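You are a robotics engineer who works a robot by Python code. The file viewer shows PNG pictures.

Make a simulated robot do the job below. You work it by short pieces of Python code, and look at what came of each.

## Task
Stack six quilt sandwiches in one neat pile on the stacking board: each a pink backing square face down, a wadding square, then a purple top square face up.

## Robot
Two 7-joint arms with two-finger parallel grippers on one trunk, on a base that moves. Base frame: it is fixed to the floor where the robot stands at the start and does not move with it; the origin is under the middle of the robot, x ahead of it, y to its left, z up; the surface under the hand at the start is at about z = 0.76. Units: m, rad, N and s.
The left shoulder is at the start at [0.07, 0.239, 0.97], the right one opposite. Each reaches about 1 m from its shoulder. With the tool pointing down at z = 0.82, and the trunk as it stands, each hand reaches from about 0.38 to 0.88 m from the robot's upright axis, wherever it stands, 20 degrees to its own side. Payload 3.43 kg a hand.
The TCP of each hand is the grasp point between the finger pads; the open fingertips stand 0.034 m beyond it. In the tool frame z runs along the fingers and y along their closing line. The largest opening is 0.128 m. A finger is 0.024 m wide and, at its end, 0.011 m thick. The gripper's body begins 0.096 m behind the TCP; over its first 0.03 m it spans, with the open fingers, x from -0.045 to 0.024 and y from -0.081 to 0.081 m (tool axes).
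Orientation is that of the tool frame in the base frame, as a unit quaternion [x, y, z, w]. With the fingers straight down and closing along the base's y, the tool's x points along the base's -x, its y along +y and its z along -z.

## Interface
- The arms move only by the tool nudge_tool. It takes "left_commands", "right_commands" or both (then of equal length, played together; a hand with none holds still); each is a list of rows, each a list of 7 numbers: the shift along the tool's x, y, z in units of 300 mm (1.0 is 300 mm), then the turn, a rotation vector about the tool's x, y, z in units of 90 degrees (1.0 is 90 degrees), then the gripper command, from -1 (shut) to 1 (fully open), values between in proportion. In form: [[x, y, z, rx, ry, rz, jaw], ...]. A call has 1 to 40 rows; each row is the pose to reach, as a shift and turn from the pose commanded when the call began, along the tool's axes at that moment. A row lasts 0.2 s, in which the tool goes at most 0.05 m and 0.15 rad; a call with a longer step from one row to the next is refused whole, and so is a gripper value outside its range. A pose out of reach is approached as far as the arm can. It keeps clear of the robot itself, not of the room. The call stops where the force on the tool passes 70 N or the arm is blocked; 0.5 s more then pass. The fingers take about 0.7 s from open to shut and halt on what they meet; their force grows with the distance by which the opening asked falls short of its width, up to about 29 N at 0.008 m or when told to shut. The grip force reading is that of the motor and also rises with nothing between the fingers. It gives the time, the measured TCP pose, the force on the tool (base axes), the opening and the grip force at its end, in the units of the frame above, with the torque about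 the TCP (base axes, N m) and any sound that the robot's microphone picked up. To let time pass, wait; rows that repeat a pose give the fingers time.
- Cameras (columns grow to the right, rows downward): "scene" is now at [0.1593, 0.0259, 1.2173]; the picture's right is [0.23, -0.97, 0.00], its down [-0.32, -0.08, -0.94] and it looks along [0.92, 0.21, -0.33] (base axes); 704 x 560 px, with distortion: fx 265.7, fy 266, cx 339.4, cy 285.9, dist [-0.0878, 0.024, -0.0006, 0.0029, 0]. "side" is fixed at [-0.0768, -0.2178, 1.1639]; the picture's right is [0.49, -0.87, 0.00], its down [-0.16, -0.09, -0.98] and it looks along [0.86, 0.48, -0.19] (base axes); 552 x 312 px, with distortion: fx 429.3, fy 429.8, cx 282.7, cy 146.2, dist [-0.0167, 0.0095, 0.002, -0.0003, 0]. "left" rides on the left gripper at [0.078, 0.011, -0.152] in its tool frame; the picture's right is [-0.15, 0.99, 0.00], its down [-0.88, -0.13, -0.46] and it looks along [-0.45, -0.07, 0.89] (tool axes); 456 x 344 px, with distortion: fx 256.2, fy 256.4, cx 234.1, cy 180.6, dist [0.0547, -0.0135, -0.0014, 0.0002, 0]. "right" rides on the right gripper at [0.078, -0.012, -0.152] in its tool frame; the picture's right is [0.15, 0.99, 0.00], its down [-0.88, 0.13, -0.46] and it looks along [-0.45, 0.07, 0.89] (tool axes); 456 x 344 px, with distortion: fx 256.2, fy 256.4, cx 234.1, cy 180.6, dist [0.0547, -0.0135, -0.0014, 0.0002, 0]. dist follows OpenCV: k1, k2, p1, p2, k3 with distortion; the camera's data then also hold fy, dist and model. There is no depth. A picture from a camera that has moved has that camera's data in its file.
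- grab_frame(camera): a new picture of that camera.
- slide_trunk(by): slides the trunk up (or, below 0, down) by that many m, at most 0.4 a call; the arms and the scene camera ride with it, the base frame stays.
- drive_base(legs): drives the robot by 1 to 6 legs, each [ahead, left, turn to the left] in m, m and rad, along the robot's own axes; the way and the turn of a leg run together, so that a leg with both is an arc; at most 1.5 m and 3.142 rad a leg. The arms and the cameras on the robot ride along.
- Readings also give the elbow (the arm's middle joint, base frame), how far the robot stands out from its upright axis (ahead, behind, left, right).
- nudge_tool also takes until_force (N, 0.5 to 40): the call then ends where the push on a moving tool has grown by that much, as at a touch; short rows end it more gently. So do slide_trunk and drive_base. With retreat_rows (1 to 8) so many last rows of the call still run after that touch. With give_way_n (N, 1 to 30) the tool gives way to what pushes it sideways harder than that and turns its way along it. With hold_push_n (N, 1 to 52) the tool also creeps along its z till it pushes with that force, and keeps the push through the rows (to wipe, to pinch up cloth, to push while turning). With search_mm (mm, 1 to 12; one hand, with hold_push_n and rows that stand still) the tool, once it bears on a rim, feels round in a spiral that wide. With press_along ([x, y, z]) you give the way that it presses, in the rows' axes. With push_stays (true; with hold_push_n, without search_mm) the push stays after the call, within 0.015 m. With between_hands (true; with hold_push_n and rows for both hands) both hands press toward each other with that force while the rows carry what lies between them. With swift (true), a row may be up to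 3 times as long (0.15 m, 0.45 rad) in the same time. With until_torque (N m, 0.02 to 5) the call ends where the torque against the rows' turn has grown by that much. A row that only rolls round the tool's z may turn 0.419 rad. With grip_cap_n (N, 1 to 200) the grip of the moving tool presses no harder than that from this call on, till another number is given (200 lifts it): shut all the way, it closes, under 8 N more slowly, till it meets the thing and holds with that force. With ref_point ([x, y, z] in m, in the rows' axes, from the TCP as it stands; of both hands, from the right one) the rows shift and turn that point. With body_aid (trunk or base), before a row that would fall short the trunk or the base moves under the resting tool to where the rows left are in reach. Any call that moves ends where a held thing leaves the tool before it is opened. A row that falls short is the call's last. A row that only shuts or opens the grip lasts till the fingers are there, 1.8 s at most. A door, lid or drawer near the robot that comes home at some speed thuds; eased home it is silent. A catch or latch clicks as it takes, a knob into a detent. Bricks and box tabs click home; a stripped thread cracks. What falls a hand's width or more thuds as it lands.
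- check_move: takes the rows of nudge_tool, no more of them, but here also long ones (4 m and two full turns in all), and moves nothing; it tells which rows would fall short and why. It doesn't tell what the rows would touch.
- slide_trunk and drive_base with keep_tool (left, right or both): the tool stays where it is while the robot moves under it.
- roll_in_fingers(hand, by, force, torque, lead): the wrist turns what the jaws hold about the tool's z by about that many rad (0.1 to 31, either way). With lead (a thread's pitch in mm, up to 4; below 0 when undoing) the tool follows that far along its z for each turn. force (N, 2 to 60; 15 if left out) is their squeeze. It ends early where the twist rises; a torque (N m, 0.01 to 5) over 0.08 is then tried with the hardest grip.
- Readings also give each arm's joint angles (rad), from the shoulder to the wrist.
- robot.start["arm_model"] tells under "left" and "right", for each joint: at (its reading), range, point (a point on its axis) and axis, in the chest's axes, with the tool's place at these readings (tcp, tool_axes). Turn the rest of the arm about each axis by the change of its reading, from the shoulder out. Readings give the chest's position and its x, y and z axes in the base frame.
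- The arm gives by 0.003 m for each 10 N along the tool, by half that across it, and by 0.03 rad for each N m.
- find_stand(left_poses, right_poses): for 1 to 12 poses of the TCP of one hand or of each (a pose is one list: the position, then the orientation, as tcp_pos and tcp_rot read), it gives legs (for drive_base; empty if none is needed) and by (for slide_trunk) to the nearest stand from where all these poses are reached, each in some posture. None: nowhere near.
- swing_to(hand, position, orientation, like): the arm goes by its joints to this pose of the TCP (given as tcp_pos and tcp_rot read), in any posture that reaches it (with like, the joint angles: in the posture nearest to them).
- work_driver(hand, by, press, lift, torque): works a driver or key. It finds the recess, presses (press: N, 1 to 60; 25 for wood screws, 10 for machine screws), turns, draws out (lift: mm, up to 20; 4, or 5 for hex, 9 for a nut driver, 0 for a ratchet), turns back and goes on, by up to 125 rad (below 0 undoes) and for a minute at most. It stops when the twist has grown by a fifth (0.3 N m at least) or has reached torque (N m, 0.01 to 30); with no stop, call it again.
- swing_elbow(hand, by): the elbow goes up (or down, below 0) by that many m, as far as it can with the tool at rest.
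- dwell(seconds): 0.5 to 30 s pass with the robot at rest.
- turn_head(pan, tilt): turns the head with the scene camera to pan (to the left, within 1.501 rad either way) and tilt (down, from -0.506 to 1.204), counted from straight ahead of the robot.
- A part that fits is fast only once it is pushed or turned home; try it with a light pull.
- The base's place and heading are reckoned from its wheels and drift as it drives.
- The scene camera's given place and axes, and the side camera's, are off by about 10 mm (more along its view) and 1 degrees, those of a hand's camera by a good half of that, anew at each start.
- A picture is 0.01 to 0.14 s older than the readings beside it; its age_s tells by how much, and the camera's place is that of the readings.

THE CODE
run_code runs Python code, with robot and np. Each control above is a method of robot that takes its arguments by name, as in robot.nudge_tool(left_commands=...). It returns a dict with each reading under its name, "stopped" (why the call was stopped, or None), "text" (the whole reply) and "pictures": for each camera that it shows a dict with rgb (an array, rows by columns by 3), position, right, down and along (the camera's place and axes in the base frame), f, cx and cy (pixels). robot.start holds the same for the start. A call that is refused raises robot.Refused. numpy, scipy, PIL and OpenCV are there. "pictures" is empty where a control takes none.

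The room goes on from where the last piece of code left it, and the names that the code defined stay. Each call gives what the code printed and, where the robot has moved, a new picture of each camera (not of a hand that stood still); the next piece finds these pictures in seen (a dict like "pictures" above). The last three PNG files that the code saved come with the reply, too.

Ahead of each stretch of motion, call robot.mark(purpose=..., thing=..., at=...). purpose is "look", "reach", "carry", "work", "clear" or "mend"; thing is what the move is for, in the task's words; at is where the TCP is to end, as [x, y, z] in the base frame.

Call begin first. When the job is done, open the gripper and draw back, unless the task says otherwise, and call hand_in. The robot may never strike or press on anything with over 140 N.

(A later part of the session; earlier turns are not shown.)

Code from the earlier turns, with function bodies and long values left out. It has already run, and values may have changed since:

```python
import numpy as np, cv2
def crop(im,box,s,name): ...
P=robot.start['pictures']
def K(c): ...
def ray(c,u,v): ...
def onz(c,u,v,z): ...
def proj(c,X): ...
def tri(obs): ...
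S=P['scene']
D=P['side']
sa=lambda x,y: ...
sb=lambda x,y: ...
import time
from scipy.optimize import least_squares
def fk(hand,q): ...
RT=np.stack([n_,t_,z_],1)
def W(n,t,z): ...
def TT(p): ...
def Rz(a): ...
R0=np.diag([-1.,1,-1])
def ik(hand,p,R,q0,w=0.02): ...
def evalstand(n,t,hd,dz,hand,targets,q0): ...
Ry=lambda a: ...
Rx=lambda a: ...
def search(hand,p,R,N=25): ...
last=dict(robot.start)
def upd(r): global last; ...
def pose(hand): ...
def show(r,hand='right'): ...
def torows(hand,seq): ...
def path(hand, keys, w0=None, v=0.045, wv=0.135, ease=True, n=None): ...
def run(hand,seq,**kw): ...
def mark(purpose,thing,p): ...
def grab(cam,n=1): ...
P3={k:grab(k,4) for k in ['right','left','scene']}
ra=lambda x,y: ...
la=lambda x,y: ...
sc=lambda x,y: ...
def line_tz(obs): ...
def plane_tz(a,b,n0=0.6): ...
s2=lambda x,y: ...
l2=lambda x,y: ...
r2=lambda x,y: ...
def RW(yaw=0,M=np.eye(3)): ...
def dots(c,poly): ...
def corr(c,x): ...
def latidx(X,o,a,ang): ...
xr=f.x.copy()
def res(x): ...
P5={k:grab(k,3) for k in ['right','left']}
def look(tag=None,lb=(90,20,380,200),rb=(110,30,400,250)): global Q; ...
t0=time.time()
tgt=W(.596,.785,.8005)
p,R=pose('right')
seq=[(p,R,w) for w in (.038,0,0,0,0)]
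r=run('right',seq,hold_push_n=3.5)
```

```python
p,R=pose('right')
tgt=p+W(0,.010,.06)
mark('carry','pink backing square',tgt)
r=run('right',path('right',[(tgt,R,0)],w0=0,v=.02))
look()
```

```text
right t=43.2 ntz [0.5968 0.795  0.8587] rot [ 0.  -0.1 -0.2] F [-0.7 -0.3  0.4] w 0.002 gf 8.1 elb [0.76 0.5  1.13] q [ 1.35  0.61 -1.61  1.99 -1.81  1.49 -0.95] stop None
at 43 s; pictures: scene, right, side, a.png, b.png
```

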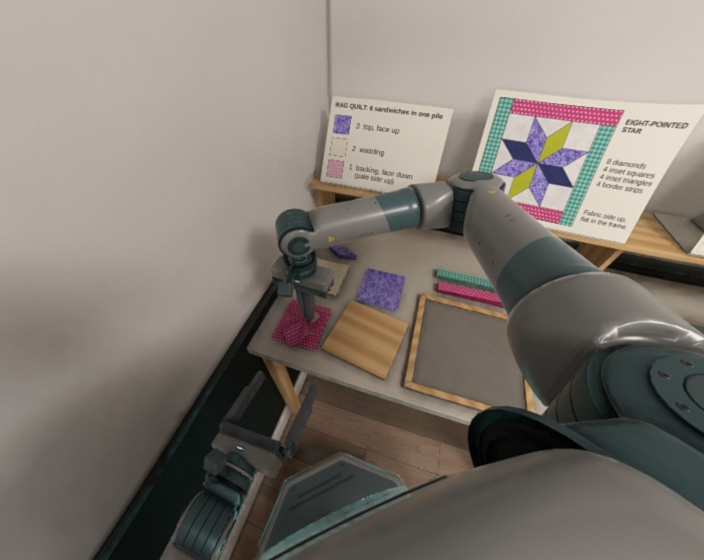

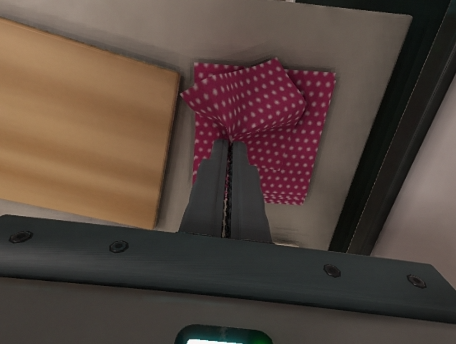

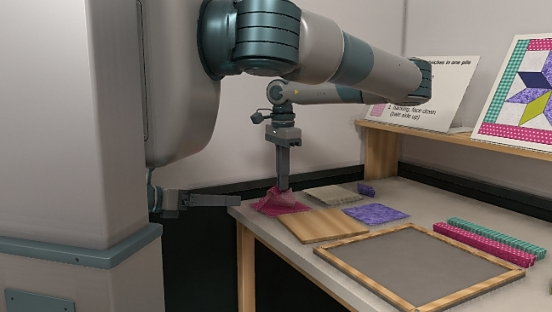

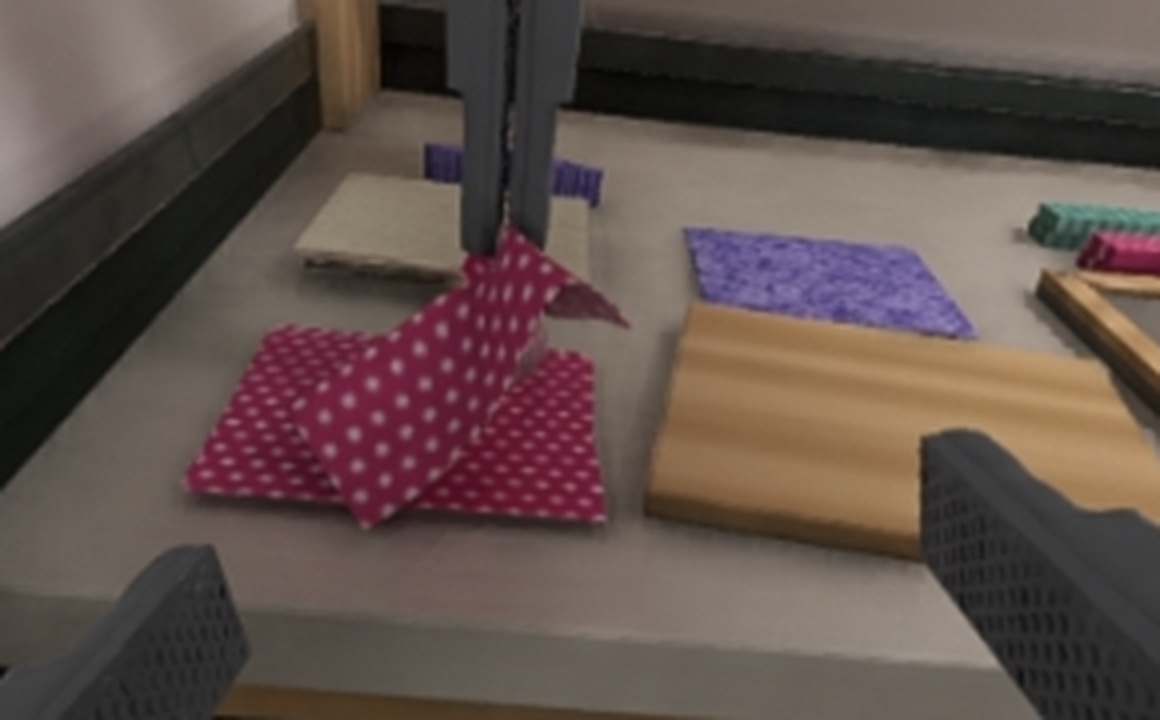

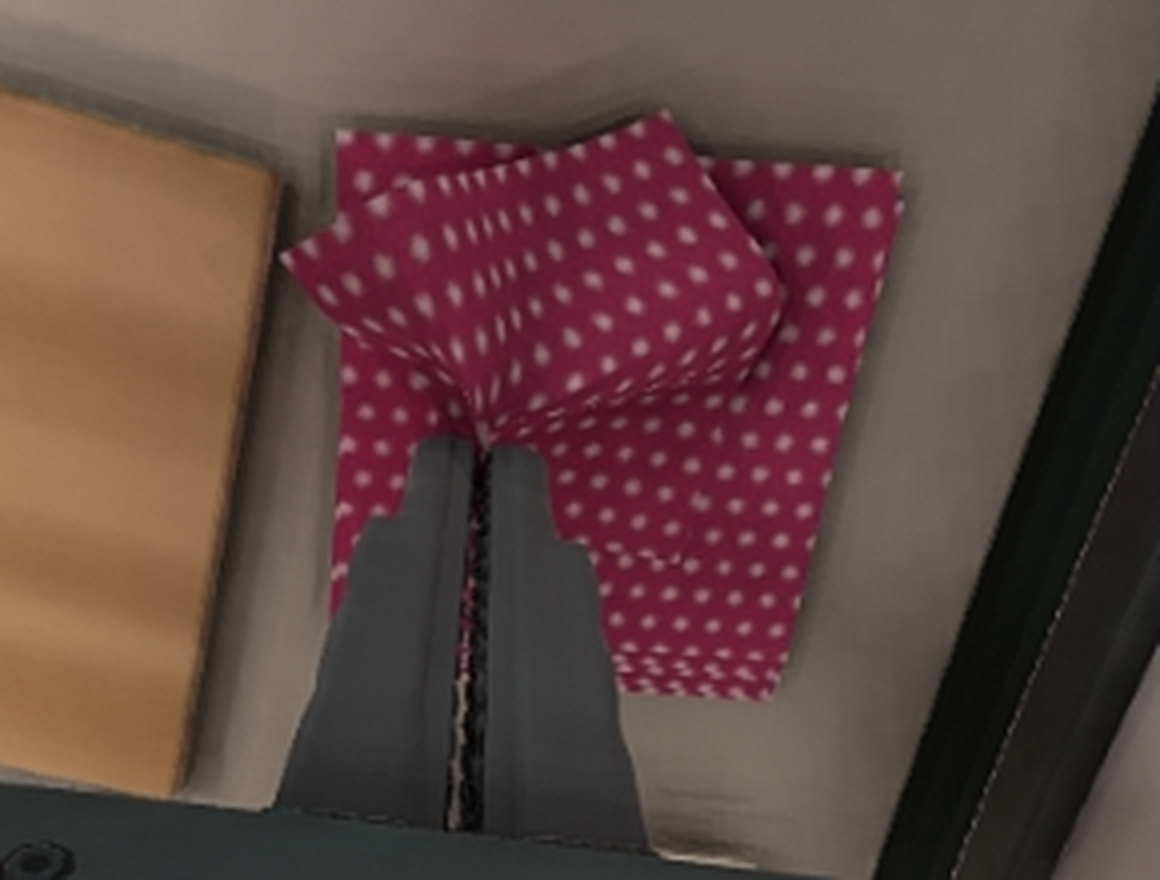

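```python
Sc=grab('scene',3);Sd=grab('side',2)
crop(Sc['rgb'],(290,140,560,300),5,'a.png')
crop(P['side']['rgb'],(340,90,552,230),6,'b.png')
crop(P['scene']['rgb'],(330,220,560,340),6,'c.png')
```

```text
at 43 s; pictures: a.png, b.png, c.png
```

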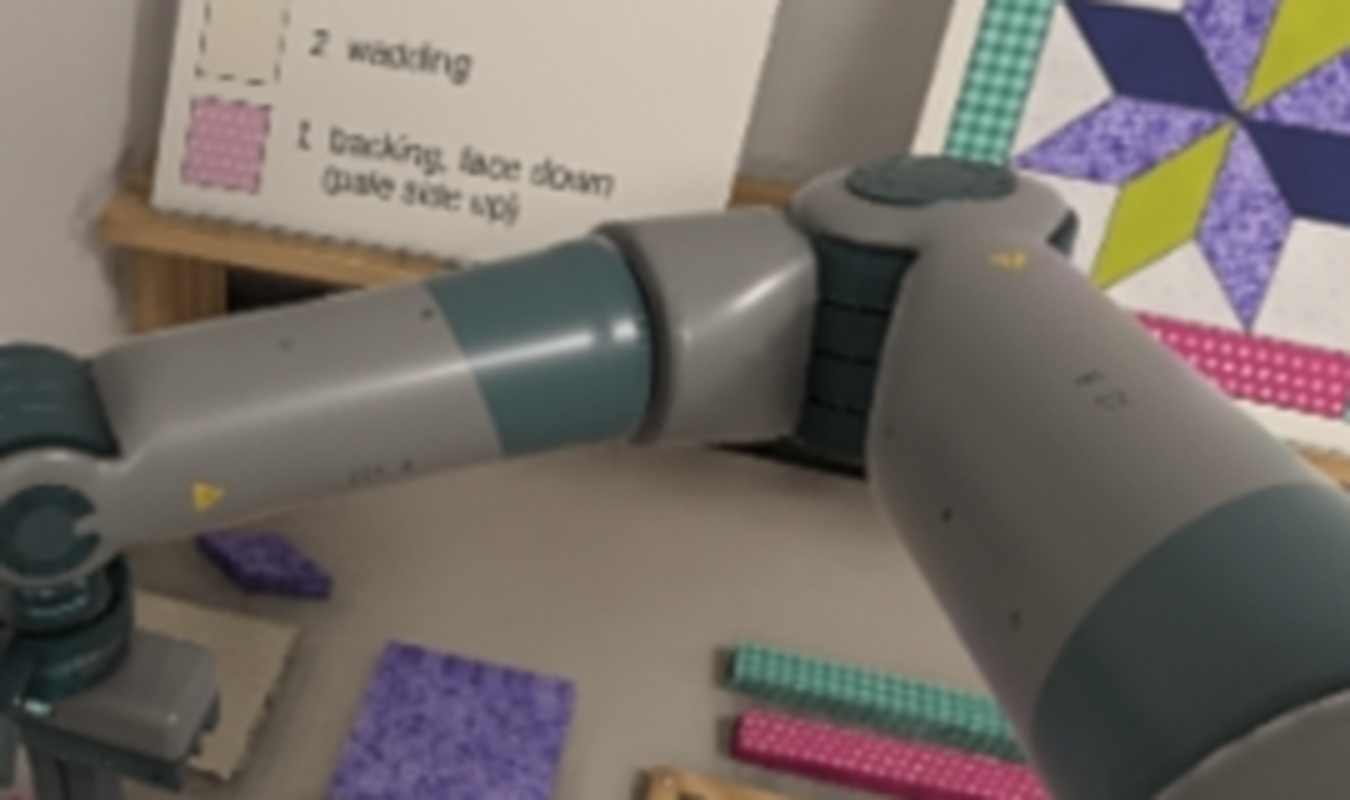

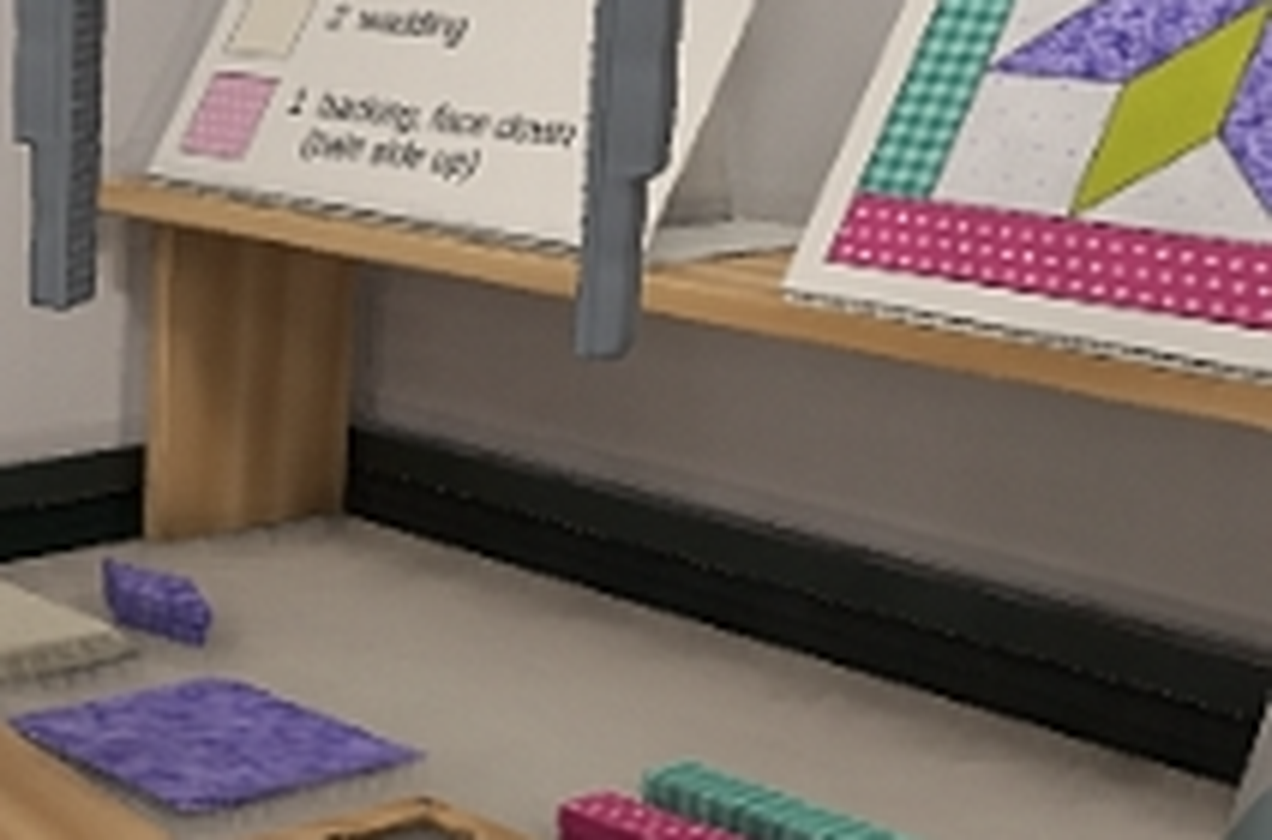

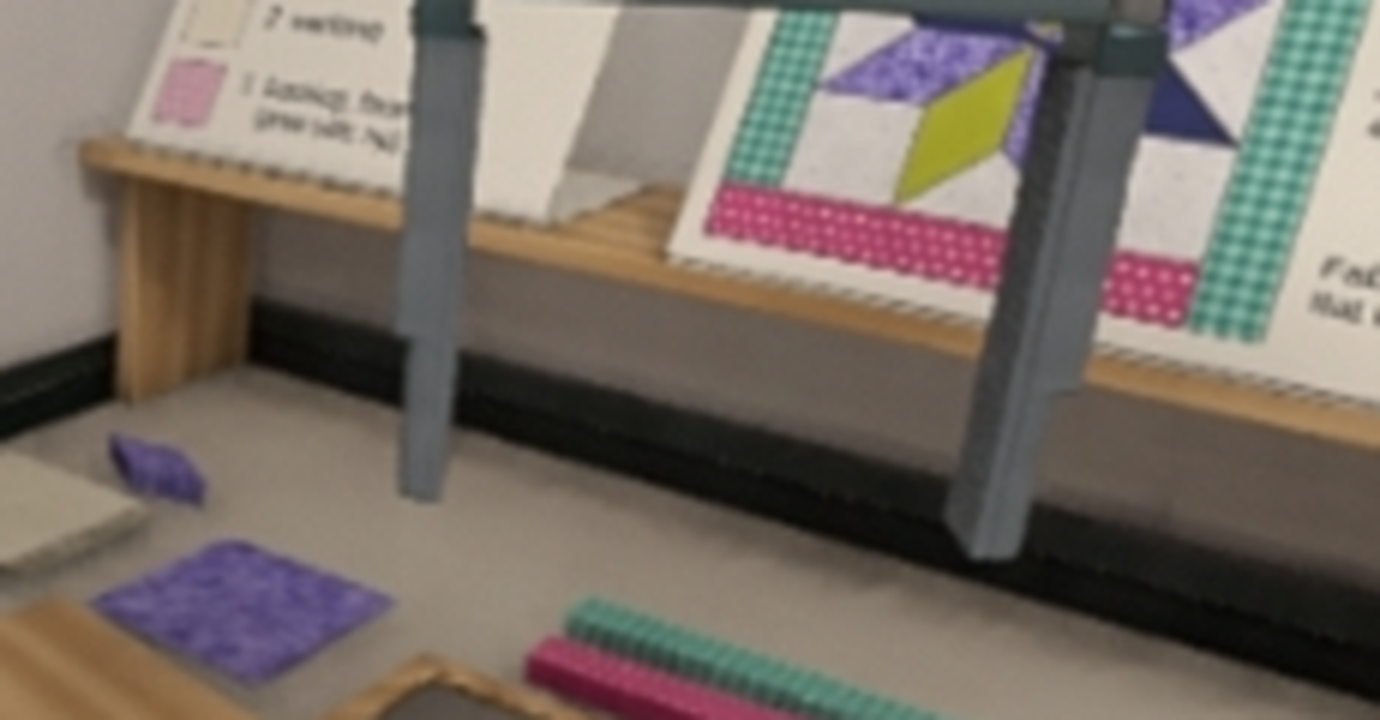

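```python
print('shelf',TT(tri([(Sc,290+105/5,140+215/5),(P['scene'],330+80/6,220+143/6)])[0]),TT(onz(*l2(865,262),.76)))
# recalibrate with the touched height as a constraint
def res2(x): return np.r_[res(x),(x[8]-.767)/0.0003,(x[:3])/0.006]
f=least_squares(res2,xr);print(f.x);print(f.fun[:-22].std(),f.fun[-22:])
xr2=f.x.copy()
for X in (xr,xr2):
    c=corr(P3['right'],X);B=np.array([TT(onz(c,*ra(*uv)[1:],X[8]+.003)) for uv in [(632,32),(502,538),(50,408)]]);print(B,np.linalg.norm(B[0]-B[1]),np.linalg.norm(B[2]-B[1]),(B[0]+B[2])/2,np.degrees(np.arctan2(*(B[1]-B[0])[[1,0]])),np.degrees(np.arctan2(*(B[2]-B[1])[[1,0]])))
    c=corr(P5['right'],X);print(TT(onz(c,140+222/6-.5,60+143/6-.5,X[8]+.003)))
def chest(): 
    return np.array(last['chest axes']).T if False else Rz(np.degrees(last['robot x, y, heading'][2])),np.array(last['chest position'])
def trace(hand,seq):
    Rc_,pc_=chest();q=np.array(last[hand+'_joint angles'])
    for i,(p,R,w) in enumerate(seq):
        q,e=ik(hand,Rc_.T@(p-pc_),Rc_.T@R,q)
        if i%3==0 or i==len(seq)-1:
            pp=fk(hand,q)[2];print(i,round(e,3),q.round(2),'elb',TT(Rc_@pp[3]+pc_).round(2),'wr',TT(Rc_@pp[5]+pc_).round(2))
def tipw(tip,R): return W(*tip)-0.034*R[:,2]
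Ra=RT@Rz(-8)@Ry(58)@Rz(-90)@R0
print(TT(Ra[:,2]))
seq=path('right',[(W(.597,.77,.93),RW(-20),0),(tipw((.62,.64,.88),Ra),Ra,0),(tipw((.68,.63,.785),Ra),Ra,0)]);trace('right',seq)
print(robot.check_move(right_commands=torows('right',seq))['text'])
```

```text
shelf [0.971  0.9322 0.9984] [1.041  0.9483 0.76  ]
[ 0.0136 -0.0263  0.033   0.008   0.0074 -0.006   0.5846  0.8255  0.7667 -1.4103  0.009   0.0109]
0.3573821594860667 [ 2.0574  1.7914 -3.1754 -1.968  -2.0905 -0.2928  1.8883  0.3949  1.4143  1.592  -1.7887 -1.7524  1.3623 -2.631   3.2973  1.3319  1.2401 -1.0006 -0.8529
  2.2705 -4.385   5.4955]
[[0.5501 0.7424 0.7639]
 [0.7248 0.7176 0.7639]
 [0.6994 0.5417 0.7639]] 0.1765069289963221 0.17776703470159358 [0.6247 0.642  0.7639] -8.06679139619327 -98.22716800471649
[0.5491 0.7431 0.7639]
[[0.5452 0.7428 0.7697]
 [0.7206 0.7133 0.7697]
 [0.691  0.5356 0.7697]] 0.177882753589775 0.180117383566579 [0.6181 0.6392 0.7697] -9.549816360386705 -99.47257746082465
[0.5453 0.7436 0.7697]
[-0.8398  0.118  -0.5299]
0 0.0 [ 1.37  0.62 -1.6   2.   -1.78  1.52 -0.88] elb [0.76 0.5  1.14] wr [0.6  0.79 1.11]
3 0.0 [ 1.43  0.68 -1.53  2.07 -1.64  1.58 -0.56] elb [0.77 0.48 1.16] wr [0.61 0.77 1.17]
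6 0.0 [ 1.39  0.76 -1.49  1.99 -1.43  1.57 -0.45] elb [0.78 0.44 1.15] wr [0.66 0.76 1.16]
9 0.0 [ 1.33  0.86 -1.47  1.91 -1.24  1.54 -0.37] elb [0.78 0.4  1.14] wr [0.72 0.73 1.13]
12 0.0 [ 1.26  0.96 -1.46  1.83 -1.06  1.51 -0.31] elb [0.77 0.35 1.13] wr [0.78 0.69 1.09]
15 0.0 [ 1.18  1.04 -1.46  1.72 -0.88  1.48 -0.26] elb [0.76 0.31 1.12] wr [0.83 0.63 1.05]
18 0.0 [ 1.09  1.04 -1.48  1.53 -0.8   1.5  -0.34] elb [0.76 0.3  1.1 ] wr [0.87 0.6  0.99]
20 0.0 [ 1.03  0.95 -1.49  1.29 -0.82  1.56 -0.5 ] elb [0.76 0.33 1.07] wr [0.91 0.6  0.93]
every row is in reach
at 43 s; pictures: scene, side
```

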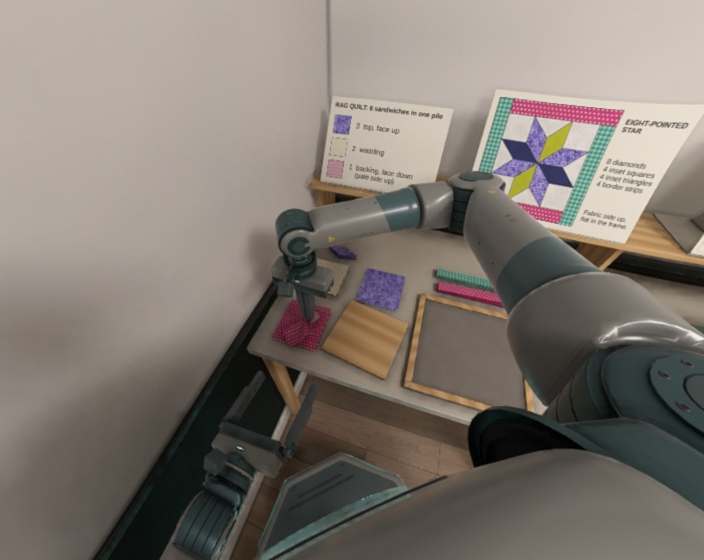

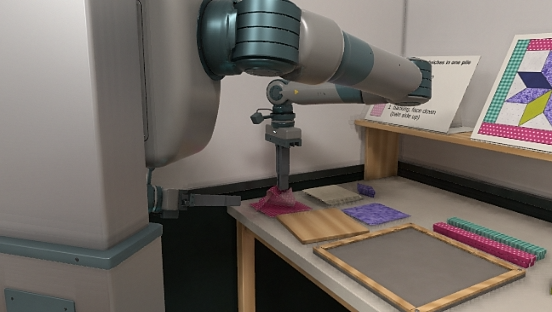

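```python
def RL(tilt,yaw=-8,roll=-180): return RT@Rz(yaw)@Rx(tilt)@Rz(roll)@R0
Rb=RL(58);print(TT(Rb[:,2]))
keys=[(W(.60,.785,.92),RW(-15),0),(W(.62,.70,.945),RT@Rz(-8)@Rx(15)@Rz(-95)@R0,0),(tipw((.628,.665,.905),Rb),Rb,0)]
seq=path('right',keys,w0=0);print(len(seq));trace('right',seq)
ck=robot.check_move(right_commands=torows('right',seq))['text'];print(ck)
if 'every row' in ck:
    mark('carry','pink backing square',keys[-1][0]);r=run('right',seq);look(lb=(140,0,430,180),rb=(80,0,380,250))
```

```text
[ 0.118   0.8398 -0.5299]
27
0 0.0 [ 1.38  0.61 -1.59  2.   -1.77  1.52 -0.87] elb [0.76 0.5  1.14] wr [0.6  0.79 1.12]
3 0.0 [ 1.42  0.68 -1.52  2.08 -1.7   1.55 -0.49] elb [0.77 0.47 1.16] wr [0.61 0.77 1.16]
6 0.0 [ 1.4   0.78 -1.47  2.16 -1.71  1.51 -0.11] elb [0.78 0.43 1.16] wr [0.62 0.73 1.17]
9 0.0 [ 1.37  0.87 -1.43  2.25 -1.76  1.48  0.27] elb [0.78 0.39 1.16] wr [0.62 0.69 1.17]
12 0.0 [ 1.33  0.95 -1.4   2.34 -1.84  1.46  0.68] elb [0.78 0.35 1.15] wr [0.62 0.65 1.17]
15 0.0 [ 1.24  1.08 -1.34  2.41 -1.88  1.31  0.97] elb [0.77 0.3  1.14] wr [0.63 0.6  1.16]
18 0.0 [ 1.11  1.25 -1.3   2.46 -1.96  1.03  1.23] elb [0.74 0.22 1.15] wr [0.64 0.55 1.14]
21 0.028 [ 0.95  1.39 -1.3   2.49 -2.17  0.73  1.58] elb [0.71 0.17 1.16] wr [0.64 0.49 1.11]
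24 0.119 [ 0.75  1.48 -1.31  2.49 -2.67  0.45  2.21] elb [0.69 0.14 1.16] wr [0.63 0.45 1.06]
26 0.154 [-0.13  1.42 -0.47  2.49 -2.84  0.43  2.41] elb [0.67 0.11 1.13] wr [0.62 0.44 1.04]
right hand would fall short: row 23, 24, 25, 26, 27 (row 23: joint 4 at its end (1 is at the shoulder); short by 0.003 m and 0.07 rad; the last pose is in reach with the trunk moved by 0.05 m; with body_aid the robot looks for a place from which the rows are in reach)
at 43 s; pictures: scene, side
```

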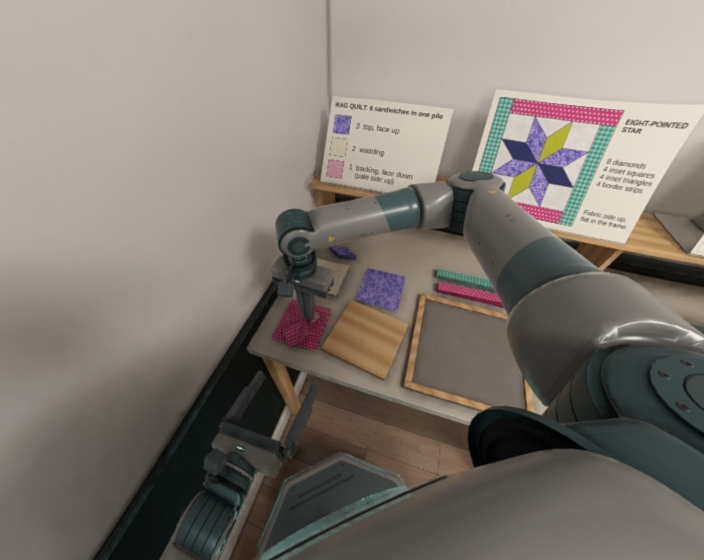

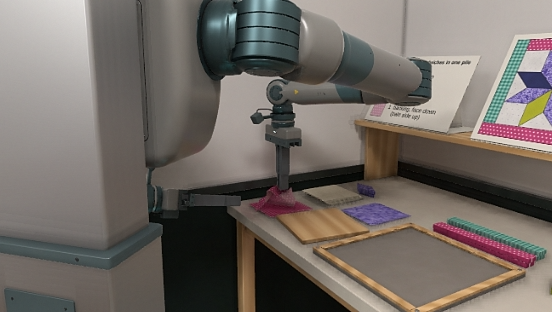

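```python
mark('carry','pink backing square',tipw((.628,.665,.905),Rb))
r=upd(robot.slide_trunk(by=0.06,keep_tool='left'));show(r);show(r,'left')
keys=[(W(.615,.71,.94),RT@Rz(-8)@Rx(15)@Rz(-90)@R0,0),(tipw((.628,.665,.90),Rb),Rb,0)]
seq=path('right',keys,w0=0);print(len(seq));trace('right',seq)
ck=robot.check_move(right_commands=torows('right',seq))['text'];print(ck)
if 'every row' in ck:
    r=run('right',seq)
look(lb=(140,0,430,180),rb=(80,0,380,250))
```

```text
right t=45.0 ntz [0.5972 0.7951 0.9186] rot [ 0.  -0.1 -0.2] F [ 0.5  0.1 -0.2] w 0.002 gf 8.4 elb [0.76 0.5  1.19] q [ 1.36  0.61 -1.61  1.99 -1.8   1.49 -0.95] stop None
left t=45.0 ntz [0.3916 0.7672 0.8303] rot [ 107.7  -13.8 -128.5] F [-0.6  0.9  0.3] w 0.1279 gf 0.0 elb [-0.18  0.77  0.89] q [-0.33  0.45 -0.73  2.16 -0.11 -0.23 -2.68] stop None
27
0 0.0 [ 1.35  0.62 -1.6   1.99 -1.8   1.49 -0.89] elb [0.76 0.49 1.19] wr [0.6  0.79 1.16]
3 0.0 [ 1.31  0.71 -1.55  2.07 -1.82  1.46 -0.52] elb [0.77 0.46 1.18] wr [0.61 0.75 1.16]
6 0.0 [ 1.27  0.79 -1.5   2.15 -1.86  1.43 -0.14] elb [0.77 0.42 1.18] wr [0.62 0.72 1.17]
9 0.0 [ 1.22  0.87 -1.45  2.23 -1.93  1.41  0.26] elb [0.77 0.38 1.17] wr [0.62 0.68 1.17]
12 0.0 [ 1.16  0.93 -1.4   2.31 -2.02  1.42  0.67] elb [0.77 0.36 1.16] wr [0.61 0.65 1.17]
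15 0.0 [ 1.05  1.07 -1.33  2.36 -2.05  1.22  0.92] elb [0.76 0.29 1.16] wr [0.63 0.6  1.16]
18 0.0 [ 0.89  1.22 -1.27  2.39 -2.14  0.94  1.2 ] elb [0.73 0.22 1.17] wr [0.64 0.55 1.13]
21 0.0 [ 0.68  1.33 -1.21  2.42 -2.39  0.66  1.61] elb [0.71 0.17 1.17] wr [0.63 0.5  1.1 ]
24 0.001 [ 0.18  1.35 -0.85  2.44 -2.84  0.51  2.2 ] elb [0.68 0.14 1.16] wr [0.61 0.45 1.06]
26 0.0 [-0.27  1.21 -0.39  2.44 -2.84  0.52  2.21] elb [0.63 0.11 1.1 ] wr [0.6  0.44 1.04]
right hand would fall short: row 26, 27 (row 26: joint 4 at its end (1 is at the shoulder); short by 0.003 m and 2.251 rad; another posture of the arm reaches the last pose; with body_aid the robot looks for a place from which the rows are in reach)
at 45 s; pictures: scene, right, side, a.png, b.png
```

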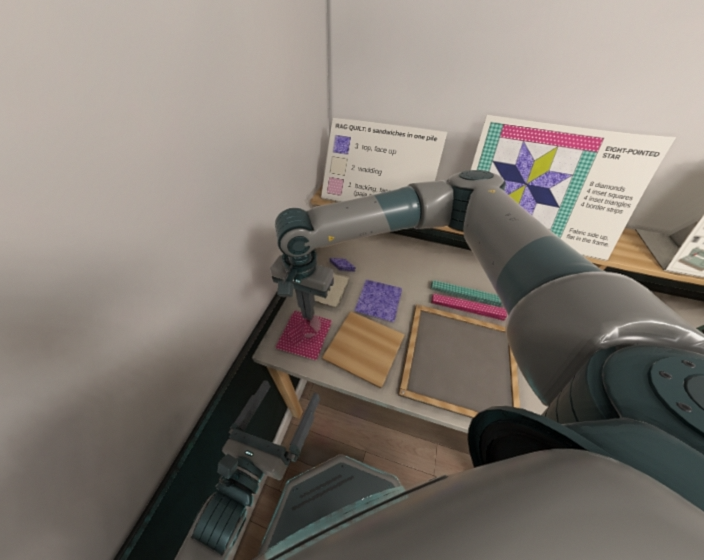

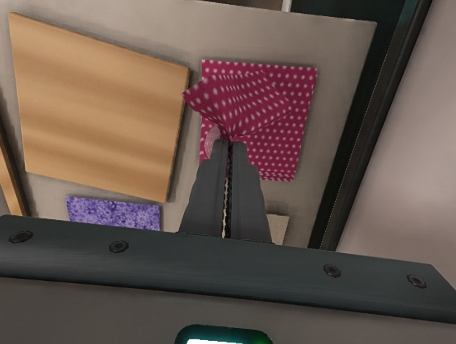

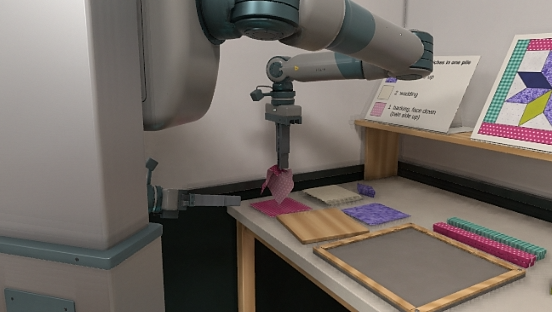

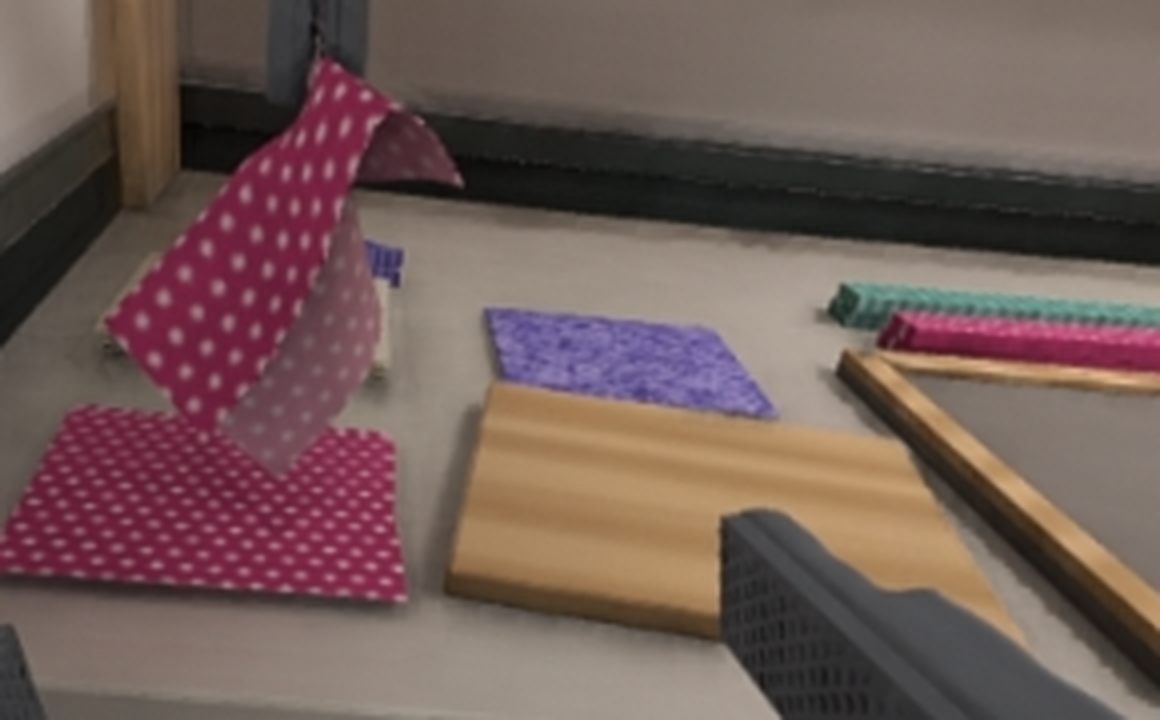

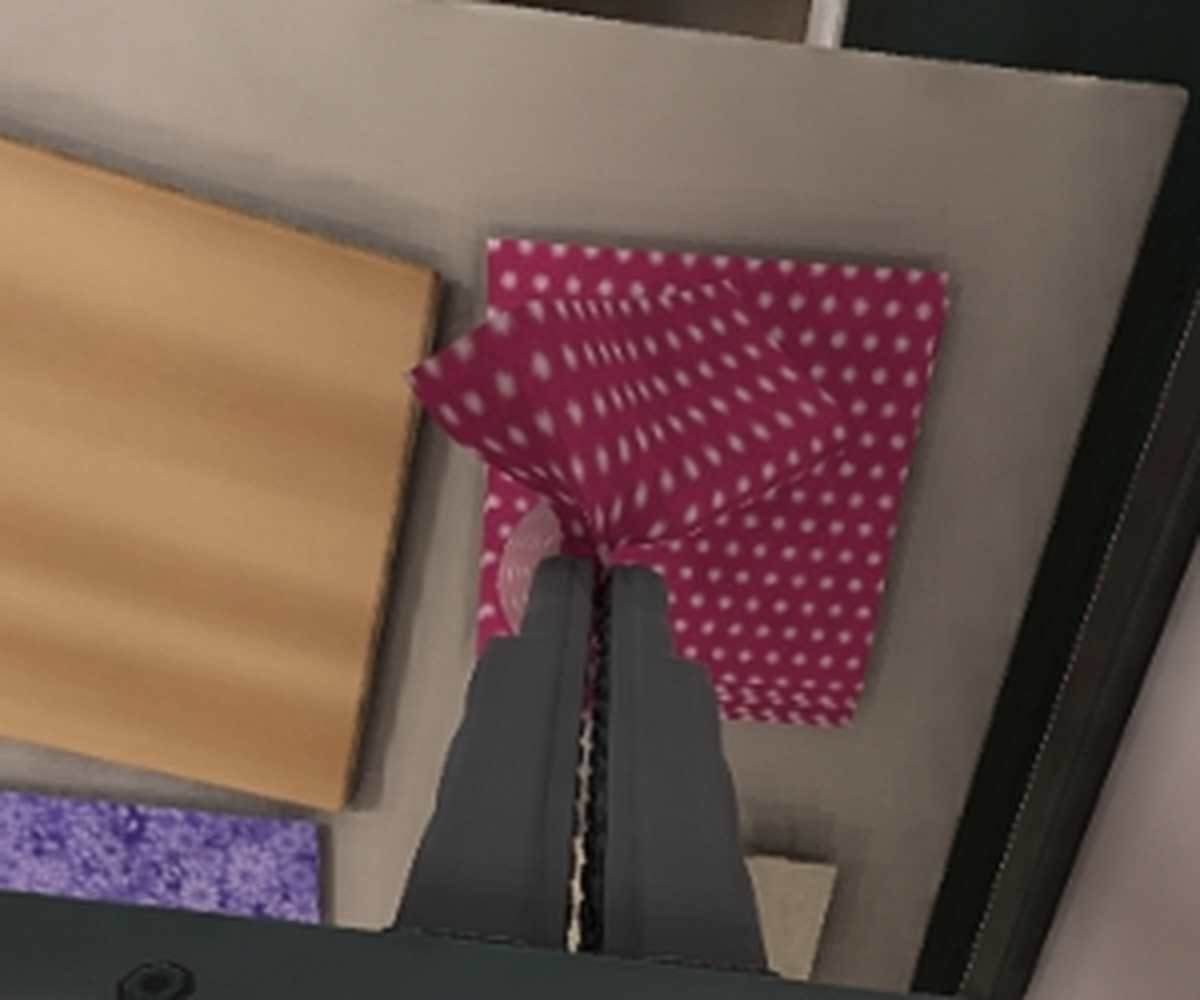

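```python
print('foot',TT(onz(*s2(737,207),.76)),TT(onz(P['scene'],330+125/6,220+405/6,.76)),TT(onz(P['side'],340+155/6,90+540/6,.76)))
print('wadNL',TT(onz(*sc(345,320),.785)),TT(onz(S,*sa(348,170),.785)),TT(onz(D,*sb(410,152),.785)))
print('pinkFL',TT(onz(*sc(310,410),.761)),TT(onz(S,*sa(295,203),.761)),TT(onz(D,*sb(330,184),.761)))
print('shelf via side+scene',TT(tri([(Sc,290+153/5,140+207/5),(P['side'],340+147/6,90+175/6)])[0]),TT(tri([(Sc,290+153/5,140+207/5),(P['scene'],330+127/6,220+135/6)])[0]))
for nm,Rf,mid,tips_ in [('right50',RL(50),RT@Rz(-8)@Rx(15)@Rz(-90)@R0,[(.628,.665,.885),(.617,.585,.785)]),('back52',RT@Rz(-8)@Ry(52)@Rz(-90)@R0,RT@Ry(15)@Rz(-45)@R0,[(.60,.645,.885),(.675,.634,.785)])]:
    keys=[(W(.605,.72,.93),mid,0)]+[(tipw(x,Rf),Rf,0) for x in tips_]
    seq=path('right',keys,w0=0);print(nm,len(seq));trace('right',seq)
    print(robot.check_move(right_commands=torows('right',seq))['text'])
```

```text
foot [1.1081 0.9403 0.76  ] [1.0607 0.9639 0.76  ] [1.0276 0.9374 0.76  ]
wadNL [0.7352 0.8944 0.785 ] [0.7444 0.9064 0.785 ] [0.7168 0.8696 0.785 ]
pinkFL [0.6907 0.8965 0.761 ] [0.7045 0.9278 0.761 ] [0.6788 0.903  0.761 ]
shelf via side+scene [0.9978 0.9145 0.9877] [0.9879 0.9037 1.0035]
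right50 34
0 0.0 [ 1.35  0.62 -1.61  1.99 -1.8   1.49 -0.9 ] elb [0.76 0.5  1.19] wr [0.6  0.79 1.16]
3 0.0 [ 1.31  0.68 -1.56  2.05 -1.82  1.46 -0.57] elb [0.77 0.47 1.18] wr [0.61 0.76 1.16]
6 0.0 [ 1.27  0.75 -1.52  2.12 -1.86  1.44 -0.23] elb [0.77 0.44 1.17] wr [0.61 0.74 1.16]
9 0.0 [ 1.23  0.81 -1.47  2.19 -1.92  1.42  0.11] elb [0.77 0.41 1.17] wr [0.61 0.71 1.16]
12 0.0 [ 1.17  0.86 -1.43  2.26 -2.    1.42  0.46] elb [0.77 0.38 1.16] wr [0.6  0.68 1.16]
15 0.0 [ 1.11  0.91 -1.38  2.32 -2.07  1.41  0.8 ] elb [0.76 0.36 1.15] wr [0.6  0.65 1.16]
18 0.0 [ 1.    1.03 -1.31  2.35 -2.1   1.24  1.02] elb [0.75 0.3  1.14] wr [0.62 0.61 1.15]
21 0.0 [ 0.88  1.13 -1.24  2.38 -2.17  1.05  1.28] elb [0.74 0.25 1.14] wr [0.63 0.57 1.13]
24 0.0 [ 0.72  1.23 -1.18  2.41 -2.33  0.86  1.61] elb [0.72 0.21 1.15] wr [0.63 0.53 1.11]
27 0.0 [ 0.49  1.3  -1.09  2.44 -2.62  0.7   2.05] elb [0.7  0.17 1.15] wr [0.61 0.49 1.08]
30 0.001 [-0.05  1.29 -0.66  2.44 -2.84  0.61  2.29] elb [0.66 0.12 1.13] wr [0.6  0.45 1.04]
33 0.0 [-0.57  1.15 -0.3   2.27 -2.84  0.38  2.02] elb [0.58 0.07 1.1 ] wr [0.59 0.38 0.96]
right hand would fall short: row 29, 30, 31, 32, 33, 34 (row 29: joint 4 at its end (1 is at the shoulder); short by 0.004 m and 2.007 rad; another posture of the arm reaches the last pose; with body_aid the robot looks for a place from which the rows are in reach)
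back52 21
0 0.0 [ 1.35  0.62 -1.61  1.98 -1.78  1.49 -0.91] elb [0.76 0.49 1.19] wr [0.6  0.79 1.16]
3 0.0 [ 1.32  0.71 -1.56  2.01 -1.67  1.48 -0.66] elb [0.77 0.45 1.19] wr [0.63 0.76 1.16]
6 0.0 [ 1.29  0.82 -1.52  2.03 -1.59  1.43 -0.43] elb [0.77 0.41 1.18] wr [0.66 0.73 1.16]
9 0.0 [ 1.24  0.9  -1.49  1.96 -1.4   1.4  -0.33] elb [0.77 0.37 1.18] wr [0.71 0.7  1.14]
12 0.0 [ 1.18  0.97 -1.47  1.87 -1.2   1.38 -0.26] elb [0.77 0.34 1.17] wr [0.75 0.67 1.11]
15 0.0 [ 1.1   1.03 -1.47  1.77 -1.01  1.35 -0.21] elb [0.76 0.31 1.16] wr [0.8  0.63 1.07]
18 0.0 [ 1.02  1.01 -1.48  1.55 -0.94  1.38 -0.33] elb [0.75 0.31 1.14] wr [0.84 0.61 1.01]
20 0.0 [ 0.97  0.92 -1.48  1.28 -0.94  1.45 -0.51] elb [0.75 0.34 1.11] wr [0.89 0.6  0.95]
every row is in reach
at 45 s; pictures: scene, side
```

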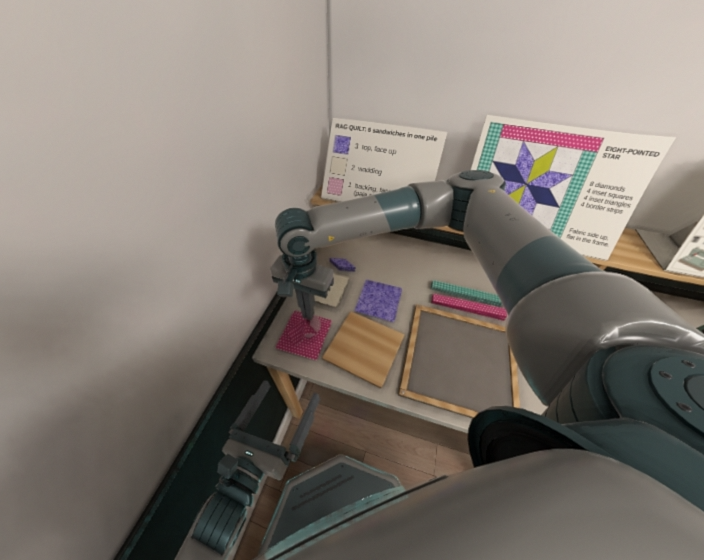

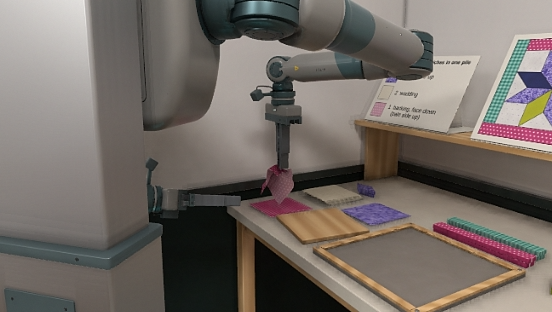

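```python
def RB(tilt,yaw=-8,roll=-90): return RT@Rz(yaw)@Ry(tilt)@Rz(roll)@R0
keys=[(W(.61,.72,.935),RT@Ry(20)@Rz(-45)@R0,0),(tipw((.61,.645,.90),RB(58)),RB(58),0)]
mark('carry','pink backing square',keys[-1][0])
r=run('right',path('right',keys,w0=0))
look(lb=(170,0,430,180),rb=(80,0,380,250))
Sd=grab('side',3);crop(Sd['rgb'],(240,140,420,260),7,'c.png')
```

```text
right t=49.6 ntz [0.637  0.64   0.9177] rot [-42.6  49.1 -88.5] F [ 0.3 -0.1  0.8] w 0.0018 gf 7.9 elb [0.76 0.3  1.15] q [ 1.04  1.04 -1.44  1.64 -0.84  1.42 -0.27] stop None
at 50 s; pictures: scene, right, side, a.png, b.png, c.png
```

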